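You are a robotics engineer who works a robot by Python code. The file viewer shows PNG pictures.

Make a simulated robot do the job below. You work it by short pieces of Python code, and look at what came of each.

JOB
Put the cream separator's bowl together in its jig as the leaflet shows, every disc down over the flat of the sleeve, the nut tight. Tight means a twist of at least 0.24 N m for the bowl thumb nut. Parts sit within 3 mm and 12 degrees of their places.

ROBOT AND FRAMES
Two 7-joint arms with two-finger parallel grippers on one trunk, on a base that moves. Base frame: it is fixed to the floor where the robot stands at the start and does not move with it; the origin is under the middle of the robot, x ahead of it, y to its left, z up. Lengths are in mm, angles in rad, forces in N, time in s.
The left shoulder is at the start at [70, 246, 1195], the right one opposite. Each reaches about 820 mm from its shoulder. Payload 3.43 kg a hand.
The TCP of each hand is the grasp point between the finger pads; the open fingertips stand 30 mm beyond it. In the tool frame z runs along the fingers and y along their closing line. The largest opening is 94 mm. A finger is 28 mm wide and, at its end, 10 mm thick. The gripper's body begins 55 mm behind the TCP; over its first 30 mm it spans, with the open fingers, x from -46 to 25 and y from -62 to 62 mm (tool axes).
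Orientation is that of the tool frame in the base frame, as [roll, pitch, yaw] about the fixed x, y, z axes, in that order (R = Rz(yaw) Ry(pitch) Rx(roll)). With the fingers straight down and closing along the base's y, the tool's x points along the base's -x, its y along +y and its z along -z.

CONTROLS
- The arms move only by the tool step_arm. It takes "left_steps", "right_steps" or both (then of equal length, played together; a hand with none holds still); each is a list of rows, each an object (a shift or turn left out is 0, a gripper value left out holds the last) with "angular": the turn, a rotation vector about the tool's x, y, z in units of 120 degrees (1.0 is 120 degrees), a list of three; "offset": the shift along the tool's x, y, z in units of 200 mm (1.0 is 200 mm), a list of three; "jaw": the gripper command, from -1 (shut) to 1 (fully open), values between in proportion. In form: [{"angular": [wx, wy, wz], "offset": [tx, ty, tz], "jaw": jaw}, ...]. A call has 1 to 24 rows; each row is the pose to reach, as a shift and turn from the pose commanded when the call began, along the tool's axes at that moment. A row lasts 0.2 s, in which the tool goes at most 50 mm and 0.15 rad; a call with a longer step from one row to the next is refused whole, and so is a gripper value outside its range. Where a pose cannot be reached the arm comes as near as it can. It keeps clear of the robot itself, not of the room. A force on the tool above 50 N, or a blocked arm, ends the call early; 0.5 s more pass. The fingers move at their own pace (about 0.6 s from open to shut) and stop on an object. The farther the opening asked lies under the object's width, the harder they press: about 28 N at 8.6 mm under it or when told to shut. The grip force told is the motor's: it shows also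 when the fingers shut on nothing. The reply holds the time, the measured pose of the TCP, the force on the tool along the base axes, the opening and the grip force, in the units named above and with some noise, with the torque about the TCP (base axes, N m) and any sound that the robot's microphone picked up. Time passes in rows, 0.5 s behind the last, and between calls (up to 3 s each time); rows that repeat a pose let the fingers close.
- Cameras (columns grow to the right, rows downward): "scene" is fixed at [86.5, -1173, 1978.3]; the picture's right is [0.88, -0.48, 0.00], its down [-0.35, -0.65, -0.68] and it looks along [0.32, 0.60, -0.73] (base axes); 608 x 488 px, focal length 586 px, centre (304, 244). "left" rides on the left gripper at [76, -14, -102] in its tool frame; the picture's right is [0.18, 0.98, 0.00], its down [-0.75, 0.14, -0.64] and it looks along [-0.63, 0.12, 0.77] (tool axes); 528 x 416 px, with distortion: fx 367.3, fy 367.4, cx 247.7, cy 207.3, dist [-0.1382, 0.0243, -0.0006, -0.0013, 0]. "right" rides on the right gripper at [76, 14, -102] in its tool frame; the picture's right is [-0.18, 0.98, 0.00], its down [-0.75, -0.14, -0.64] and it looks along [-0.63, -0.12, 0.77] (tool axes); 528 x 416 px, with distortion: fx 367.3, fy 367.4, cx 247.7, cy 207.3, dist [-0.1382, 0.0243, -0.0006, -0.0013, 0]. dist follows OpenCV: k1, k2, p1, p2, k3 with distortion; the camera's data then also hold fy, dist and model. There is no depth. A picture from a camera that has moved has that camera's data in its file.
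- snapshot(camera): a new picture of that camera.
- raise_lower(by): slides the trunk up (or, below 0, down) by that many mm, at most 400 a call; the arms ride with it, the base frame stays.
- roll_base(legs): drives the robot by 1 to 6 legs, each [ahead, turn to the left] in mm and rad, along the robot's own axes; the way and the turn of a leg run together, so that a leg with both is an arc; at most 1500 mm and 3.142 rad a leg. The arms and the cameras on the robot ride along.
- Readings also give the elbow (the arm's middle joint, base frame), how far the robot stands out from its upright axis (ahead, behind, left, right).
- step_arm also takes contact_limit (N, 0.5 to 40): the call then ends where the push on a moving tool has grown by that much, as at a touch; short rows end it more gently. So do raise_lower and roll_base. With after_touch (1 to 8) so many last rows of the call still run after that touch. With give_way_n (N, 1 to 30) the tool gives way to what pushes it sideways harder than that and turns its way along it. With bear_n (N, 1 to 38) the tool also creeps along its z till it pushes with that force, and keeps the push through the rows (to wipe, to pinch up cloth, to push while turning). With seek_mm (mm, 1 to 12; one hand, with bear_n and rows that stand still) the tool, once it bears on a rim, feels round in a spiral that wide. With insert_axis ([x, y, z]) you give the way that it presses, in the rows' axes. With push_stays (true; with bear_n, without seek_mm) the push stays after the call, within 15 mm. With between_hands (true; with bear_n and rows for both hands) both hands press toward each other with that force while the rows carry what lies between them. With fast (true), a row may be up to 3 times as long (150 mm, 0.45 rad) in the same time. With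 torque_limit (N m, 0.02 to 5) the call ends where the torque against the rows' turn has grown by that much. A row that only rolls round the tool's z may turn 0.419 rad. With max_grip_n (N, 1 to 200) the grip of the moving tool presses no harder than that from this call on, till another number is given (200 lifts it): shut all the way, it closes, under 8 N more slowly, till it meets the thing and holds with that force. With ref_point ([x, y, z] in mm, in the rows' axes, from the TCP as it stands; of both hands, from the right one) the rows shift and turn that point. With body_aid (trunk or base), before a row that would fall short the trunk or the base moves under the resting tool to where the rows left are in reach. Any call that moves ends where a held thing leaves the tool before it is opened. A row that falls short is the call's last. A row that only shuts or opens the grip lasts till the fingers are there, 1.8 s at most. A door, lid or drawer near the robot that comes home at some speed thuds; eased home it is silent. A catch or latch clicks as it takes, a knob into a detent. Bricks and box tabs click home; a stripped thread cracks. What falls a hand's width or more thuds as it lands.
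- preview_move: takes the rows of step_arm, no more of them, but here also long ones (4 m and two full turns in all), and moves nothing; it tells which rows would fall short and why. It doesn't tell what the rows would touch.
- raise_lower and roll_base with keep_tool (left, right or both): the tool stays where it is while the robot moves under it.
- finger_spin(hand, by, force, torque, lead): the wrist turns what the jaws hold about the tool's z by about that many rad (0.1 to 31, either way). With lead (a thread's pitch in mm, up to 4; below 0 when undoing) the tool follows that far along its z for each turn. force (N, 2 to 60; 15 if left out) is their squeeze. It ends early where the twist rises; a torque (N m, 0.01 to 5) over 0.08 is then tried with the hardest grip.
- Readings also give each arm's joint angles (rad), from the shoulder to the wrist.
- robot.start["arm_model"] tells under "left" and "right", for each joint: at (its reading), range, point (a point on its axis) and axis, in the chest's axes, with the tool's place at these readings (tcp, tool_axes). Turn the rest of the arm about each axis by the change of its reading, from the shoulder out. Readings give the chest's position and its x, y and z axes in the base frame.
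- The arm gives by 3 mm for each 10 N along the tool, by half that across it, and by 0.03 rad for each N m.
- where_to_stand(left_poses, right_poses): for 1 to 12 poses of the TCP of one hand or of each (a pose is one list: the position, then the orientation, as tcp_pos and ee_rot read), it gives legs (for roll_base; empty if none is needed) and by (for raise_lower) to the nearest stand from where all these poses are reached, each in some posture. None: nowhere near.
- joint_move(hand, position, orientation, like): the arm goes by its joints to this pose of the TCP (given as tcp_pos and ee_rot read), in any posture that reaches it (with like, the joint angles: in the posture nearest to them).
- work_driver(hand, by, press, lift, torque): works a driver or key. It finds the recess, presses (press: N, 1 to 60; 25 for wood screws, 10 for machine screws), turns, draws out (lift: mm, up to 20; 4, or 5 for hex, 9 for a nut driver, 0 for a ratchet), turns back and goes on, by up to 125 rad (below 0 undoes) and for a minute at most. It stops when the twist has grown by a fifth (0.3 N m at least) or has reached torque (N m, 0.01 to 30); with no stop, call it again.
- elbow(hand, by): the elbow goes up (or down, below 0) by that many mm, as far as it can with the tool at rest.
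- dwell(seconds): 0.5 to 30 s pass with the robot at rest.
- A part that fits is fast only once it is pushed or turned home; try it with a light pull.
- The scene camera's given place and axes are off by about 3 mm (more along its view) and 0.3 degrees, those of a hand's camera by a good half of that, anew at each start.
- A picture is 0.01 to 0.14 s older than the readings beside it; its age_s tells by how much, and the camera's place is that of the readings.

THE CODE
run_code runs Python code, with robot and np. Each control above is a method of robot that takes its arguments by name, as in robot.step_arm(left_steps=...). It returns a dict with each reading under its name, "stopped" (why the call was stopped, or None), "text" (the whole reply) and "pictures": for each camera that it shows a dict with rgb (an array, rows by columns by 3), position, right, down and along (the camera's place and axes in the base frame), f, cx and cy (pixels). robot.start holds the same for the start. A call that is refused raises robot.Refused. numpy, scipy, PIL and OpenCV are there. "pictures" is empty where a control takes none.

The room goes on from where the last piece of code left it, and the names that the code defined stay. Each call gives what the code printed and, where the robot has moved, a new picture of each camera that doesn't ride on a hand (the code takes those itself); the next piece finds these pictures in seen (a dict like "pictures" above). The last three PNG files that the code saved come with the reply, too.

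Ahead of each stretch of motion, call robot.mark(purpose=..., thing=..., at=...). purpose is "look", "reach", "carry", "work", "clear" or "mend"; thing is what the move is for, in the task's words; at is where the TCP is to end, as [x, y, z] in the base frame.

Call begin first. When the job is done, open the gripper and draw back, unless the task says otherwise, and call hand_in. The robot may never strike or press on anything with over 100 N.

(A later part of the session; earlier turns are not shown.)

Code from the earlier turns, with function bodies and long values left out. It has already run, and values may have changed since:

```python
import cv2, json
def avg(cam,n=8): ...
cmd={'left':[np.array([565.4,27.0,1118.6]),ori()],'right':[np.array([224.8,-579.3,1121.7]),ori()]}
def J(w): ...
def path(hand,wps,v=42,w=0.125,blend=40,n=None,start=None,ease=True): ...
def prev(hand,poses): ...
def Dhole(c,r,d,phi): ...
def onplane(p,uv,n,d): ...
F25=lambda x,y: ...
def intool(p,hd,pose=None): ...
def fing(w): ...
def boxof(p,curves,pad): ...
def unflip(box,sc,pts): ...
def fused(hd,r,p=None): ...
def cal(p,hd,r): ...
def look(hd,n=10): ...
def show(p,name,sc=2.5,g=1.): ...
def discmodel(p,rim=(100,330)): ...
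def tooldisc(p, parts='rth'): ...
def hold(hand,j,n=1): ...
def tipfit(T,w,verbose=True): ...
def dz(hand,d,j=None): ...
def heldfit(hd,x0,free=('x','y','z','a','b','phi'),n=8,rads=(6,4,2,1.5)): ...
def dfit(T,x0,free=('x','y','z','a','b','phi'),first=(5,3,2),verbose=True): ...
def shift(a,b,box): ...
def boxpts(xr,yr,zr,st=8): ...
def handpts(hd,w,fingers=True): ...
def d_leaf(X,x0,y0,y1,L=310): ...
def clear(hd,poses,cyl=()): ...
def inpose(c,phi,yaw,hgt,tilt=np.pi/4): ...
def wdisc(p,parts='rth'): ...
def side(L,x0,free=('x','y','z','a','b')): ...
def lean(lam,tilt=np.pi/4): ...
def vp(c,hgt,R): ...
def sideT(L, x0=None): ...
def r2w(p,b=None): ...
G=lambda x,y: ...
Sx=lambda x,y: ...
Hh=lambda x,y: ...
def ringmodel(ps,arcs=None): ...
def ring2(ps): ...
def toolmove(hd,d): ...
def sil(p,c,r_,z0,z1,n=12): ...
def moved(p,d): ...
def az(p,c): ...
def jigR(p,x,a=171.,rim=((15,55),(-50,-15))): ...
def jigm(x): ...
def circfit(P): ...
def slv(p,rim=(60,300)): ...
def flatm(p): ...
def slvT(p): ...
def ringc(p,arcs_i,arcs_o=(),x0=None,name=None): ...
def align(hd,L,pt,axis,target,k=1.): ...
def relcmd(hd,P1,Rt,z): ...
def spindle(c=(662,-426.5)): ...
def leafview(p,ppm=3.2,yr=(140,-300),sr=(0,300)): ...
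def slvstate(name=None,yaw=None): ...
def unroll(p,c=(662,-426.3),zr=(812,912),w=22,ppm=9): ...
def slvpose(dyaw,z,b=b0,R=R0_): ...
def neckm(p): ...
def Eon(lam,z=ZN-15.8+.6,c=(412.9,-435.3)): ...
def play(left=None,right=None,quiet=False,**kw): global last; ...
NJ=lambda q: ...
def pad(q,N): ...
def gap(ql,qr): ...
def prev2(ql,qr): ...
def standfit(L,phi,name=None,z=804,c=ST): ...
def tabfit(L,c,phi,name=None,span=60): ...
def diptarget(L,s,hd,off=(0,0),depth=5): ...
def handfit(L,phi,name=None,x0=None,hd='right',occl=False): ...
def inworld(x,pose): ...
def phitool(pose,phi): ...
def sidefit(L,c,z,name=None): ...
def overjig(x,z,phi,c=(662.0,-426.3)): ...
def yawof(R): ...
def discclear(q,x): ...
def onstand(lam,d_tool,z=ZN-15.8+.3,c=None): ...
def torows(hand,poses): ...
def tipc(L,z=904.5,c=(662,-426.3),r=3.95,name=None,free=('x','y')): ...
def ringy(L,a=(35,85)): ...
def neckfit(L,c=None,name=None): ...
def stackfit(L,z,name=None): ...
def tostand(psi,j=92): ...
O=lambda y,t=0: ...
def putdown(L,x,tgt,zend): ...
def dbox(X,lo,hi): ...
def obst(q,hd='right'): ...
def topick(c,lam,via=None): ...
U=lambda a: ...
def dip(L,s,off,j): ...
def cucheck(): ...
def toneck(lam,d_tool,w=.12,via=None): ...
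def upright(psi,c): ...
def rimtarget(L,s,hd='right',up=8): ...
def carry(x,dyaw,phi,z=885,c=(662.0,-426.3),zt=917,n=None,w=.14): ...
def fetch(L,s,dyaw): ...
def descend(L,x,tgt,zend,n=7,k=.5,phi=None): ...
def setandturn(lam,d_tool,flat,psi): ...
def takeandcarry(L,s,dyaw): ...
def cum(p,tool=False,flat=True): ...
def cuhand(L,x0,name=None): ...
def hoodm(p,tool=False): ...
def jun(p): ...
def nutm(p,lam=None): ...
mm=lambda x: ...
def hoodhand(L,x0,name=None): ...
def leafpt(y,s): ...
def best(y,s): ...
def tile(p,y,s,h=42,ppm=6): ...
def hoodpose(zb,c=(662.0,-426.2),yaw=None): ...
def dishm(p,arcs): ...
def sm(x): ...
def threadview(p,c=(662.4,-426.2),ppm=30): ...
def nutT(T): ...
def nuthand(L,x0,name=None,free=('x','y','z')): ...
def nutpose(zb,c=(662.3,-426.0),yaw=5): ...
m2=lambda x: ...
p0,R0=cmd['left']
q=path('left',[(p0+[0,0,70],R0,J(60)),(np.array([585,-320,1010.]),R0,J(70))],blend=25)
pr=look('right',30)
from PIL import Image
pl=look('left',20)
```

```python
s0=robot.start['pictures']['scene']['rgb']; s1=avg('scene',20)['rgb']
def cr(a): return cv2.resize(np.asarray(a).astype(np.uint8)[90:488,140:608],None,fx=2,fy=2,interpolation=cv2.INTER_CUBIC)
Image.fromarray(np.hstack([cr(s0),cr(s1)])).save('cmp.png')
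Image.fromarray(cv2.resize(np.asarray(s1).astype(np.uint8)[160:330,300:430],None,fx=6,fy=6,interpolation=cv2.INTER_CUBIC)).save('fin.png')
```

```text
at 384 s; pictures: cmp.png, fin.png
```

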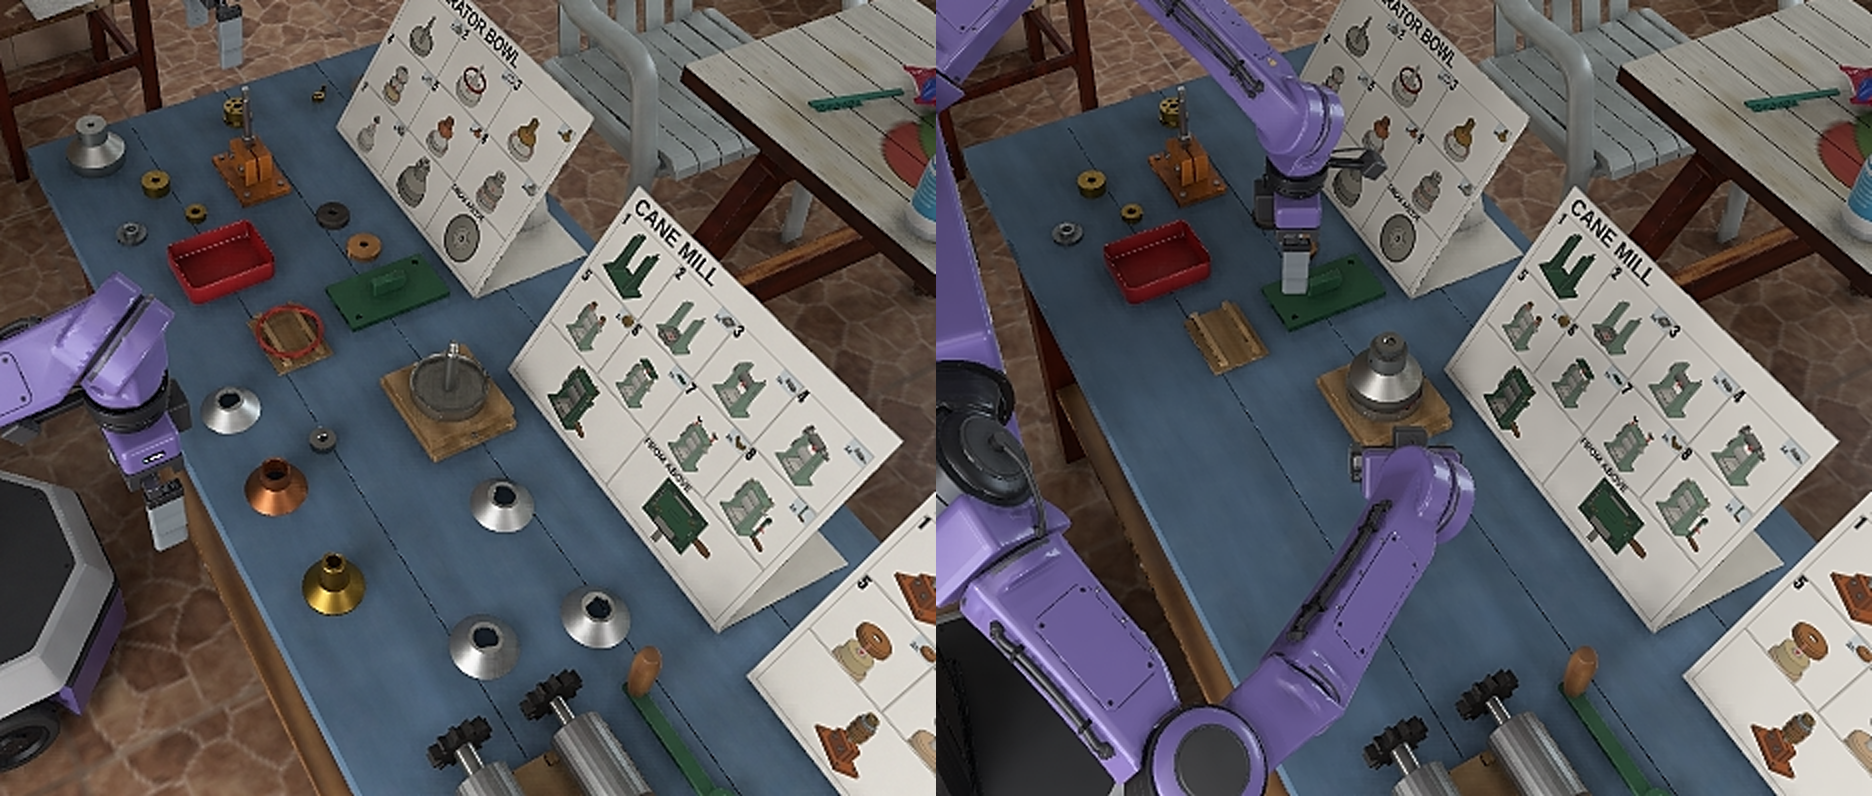

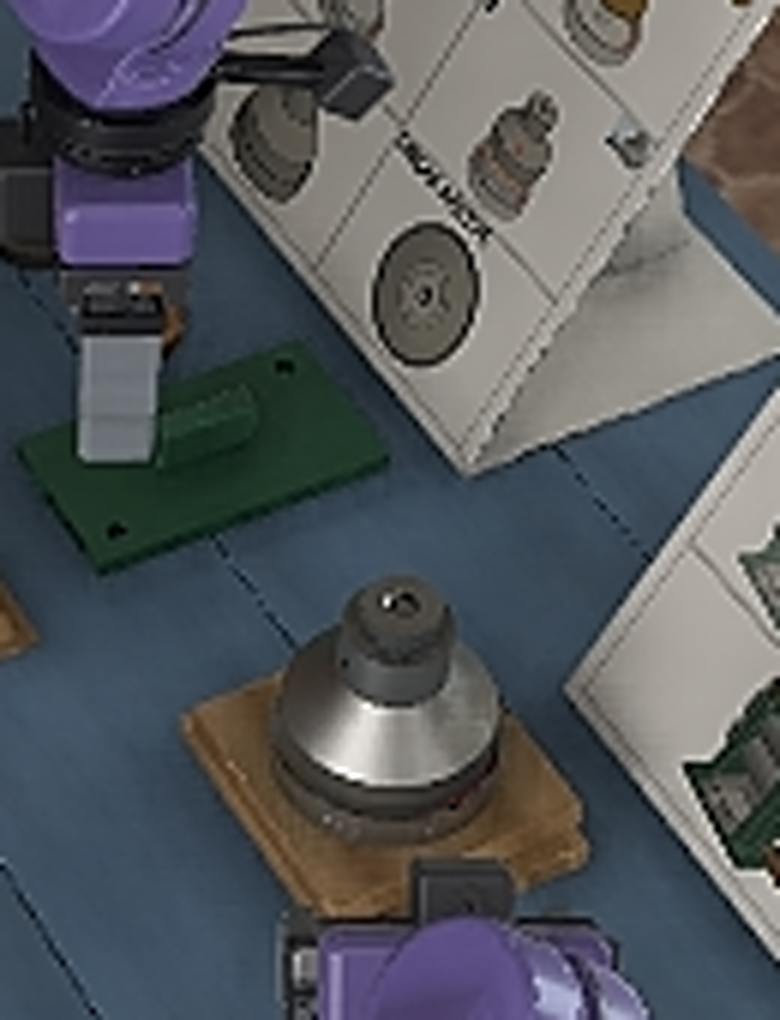

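Request:
hand_in()

```text
Handed in.
```

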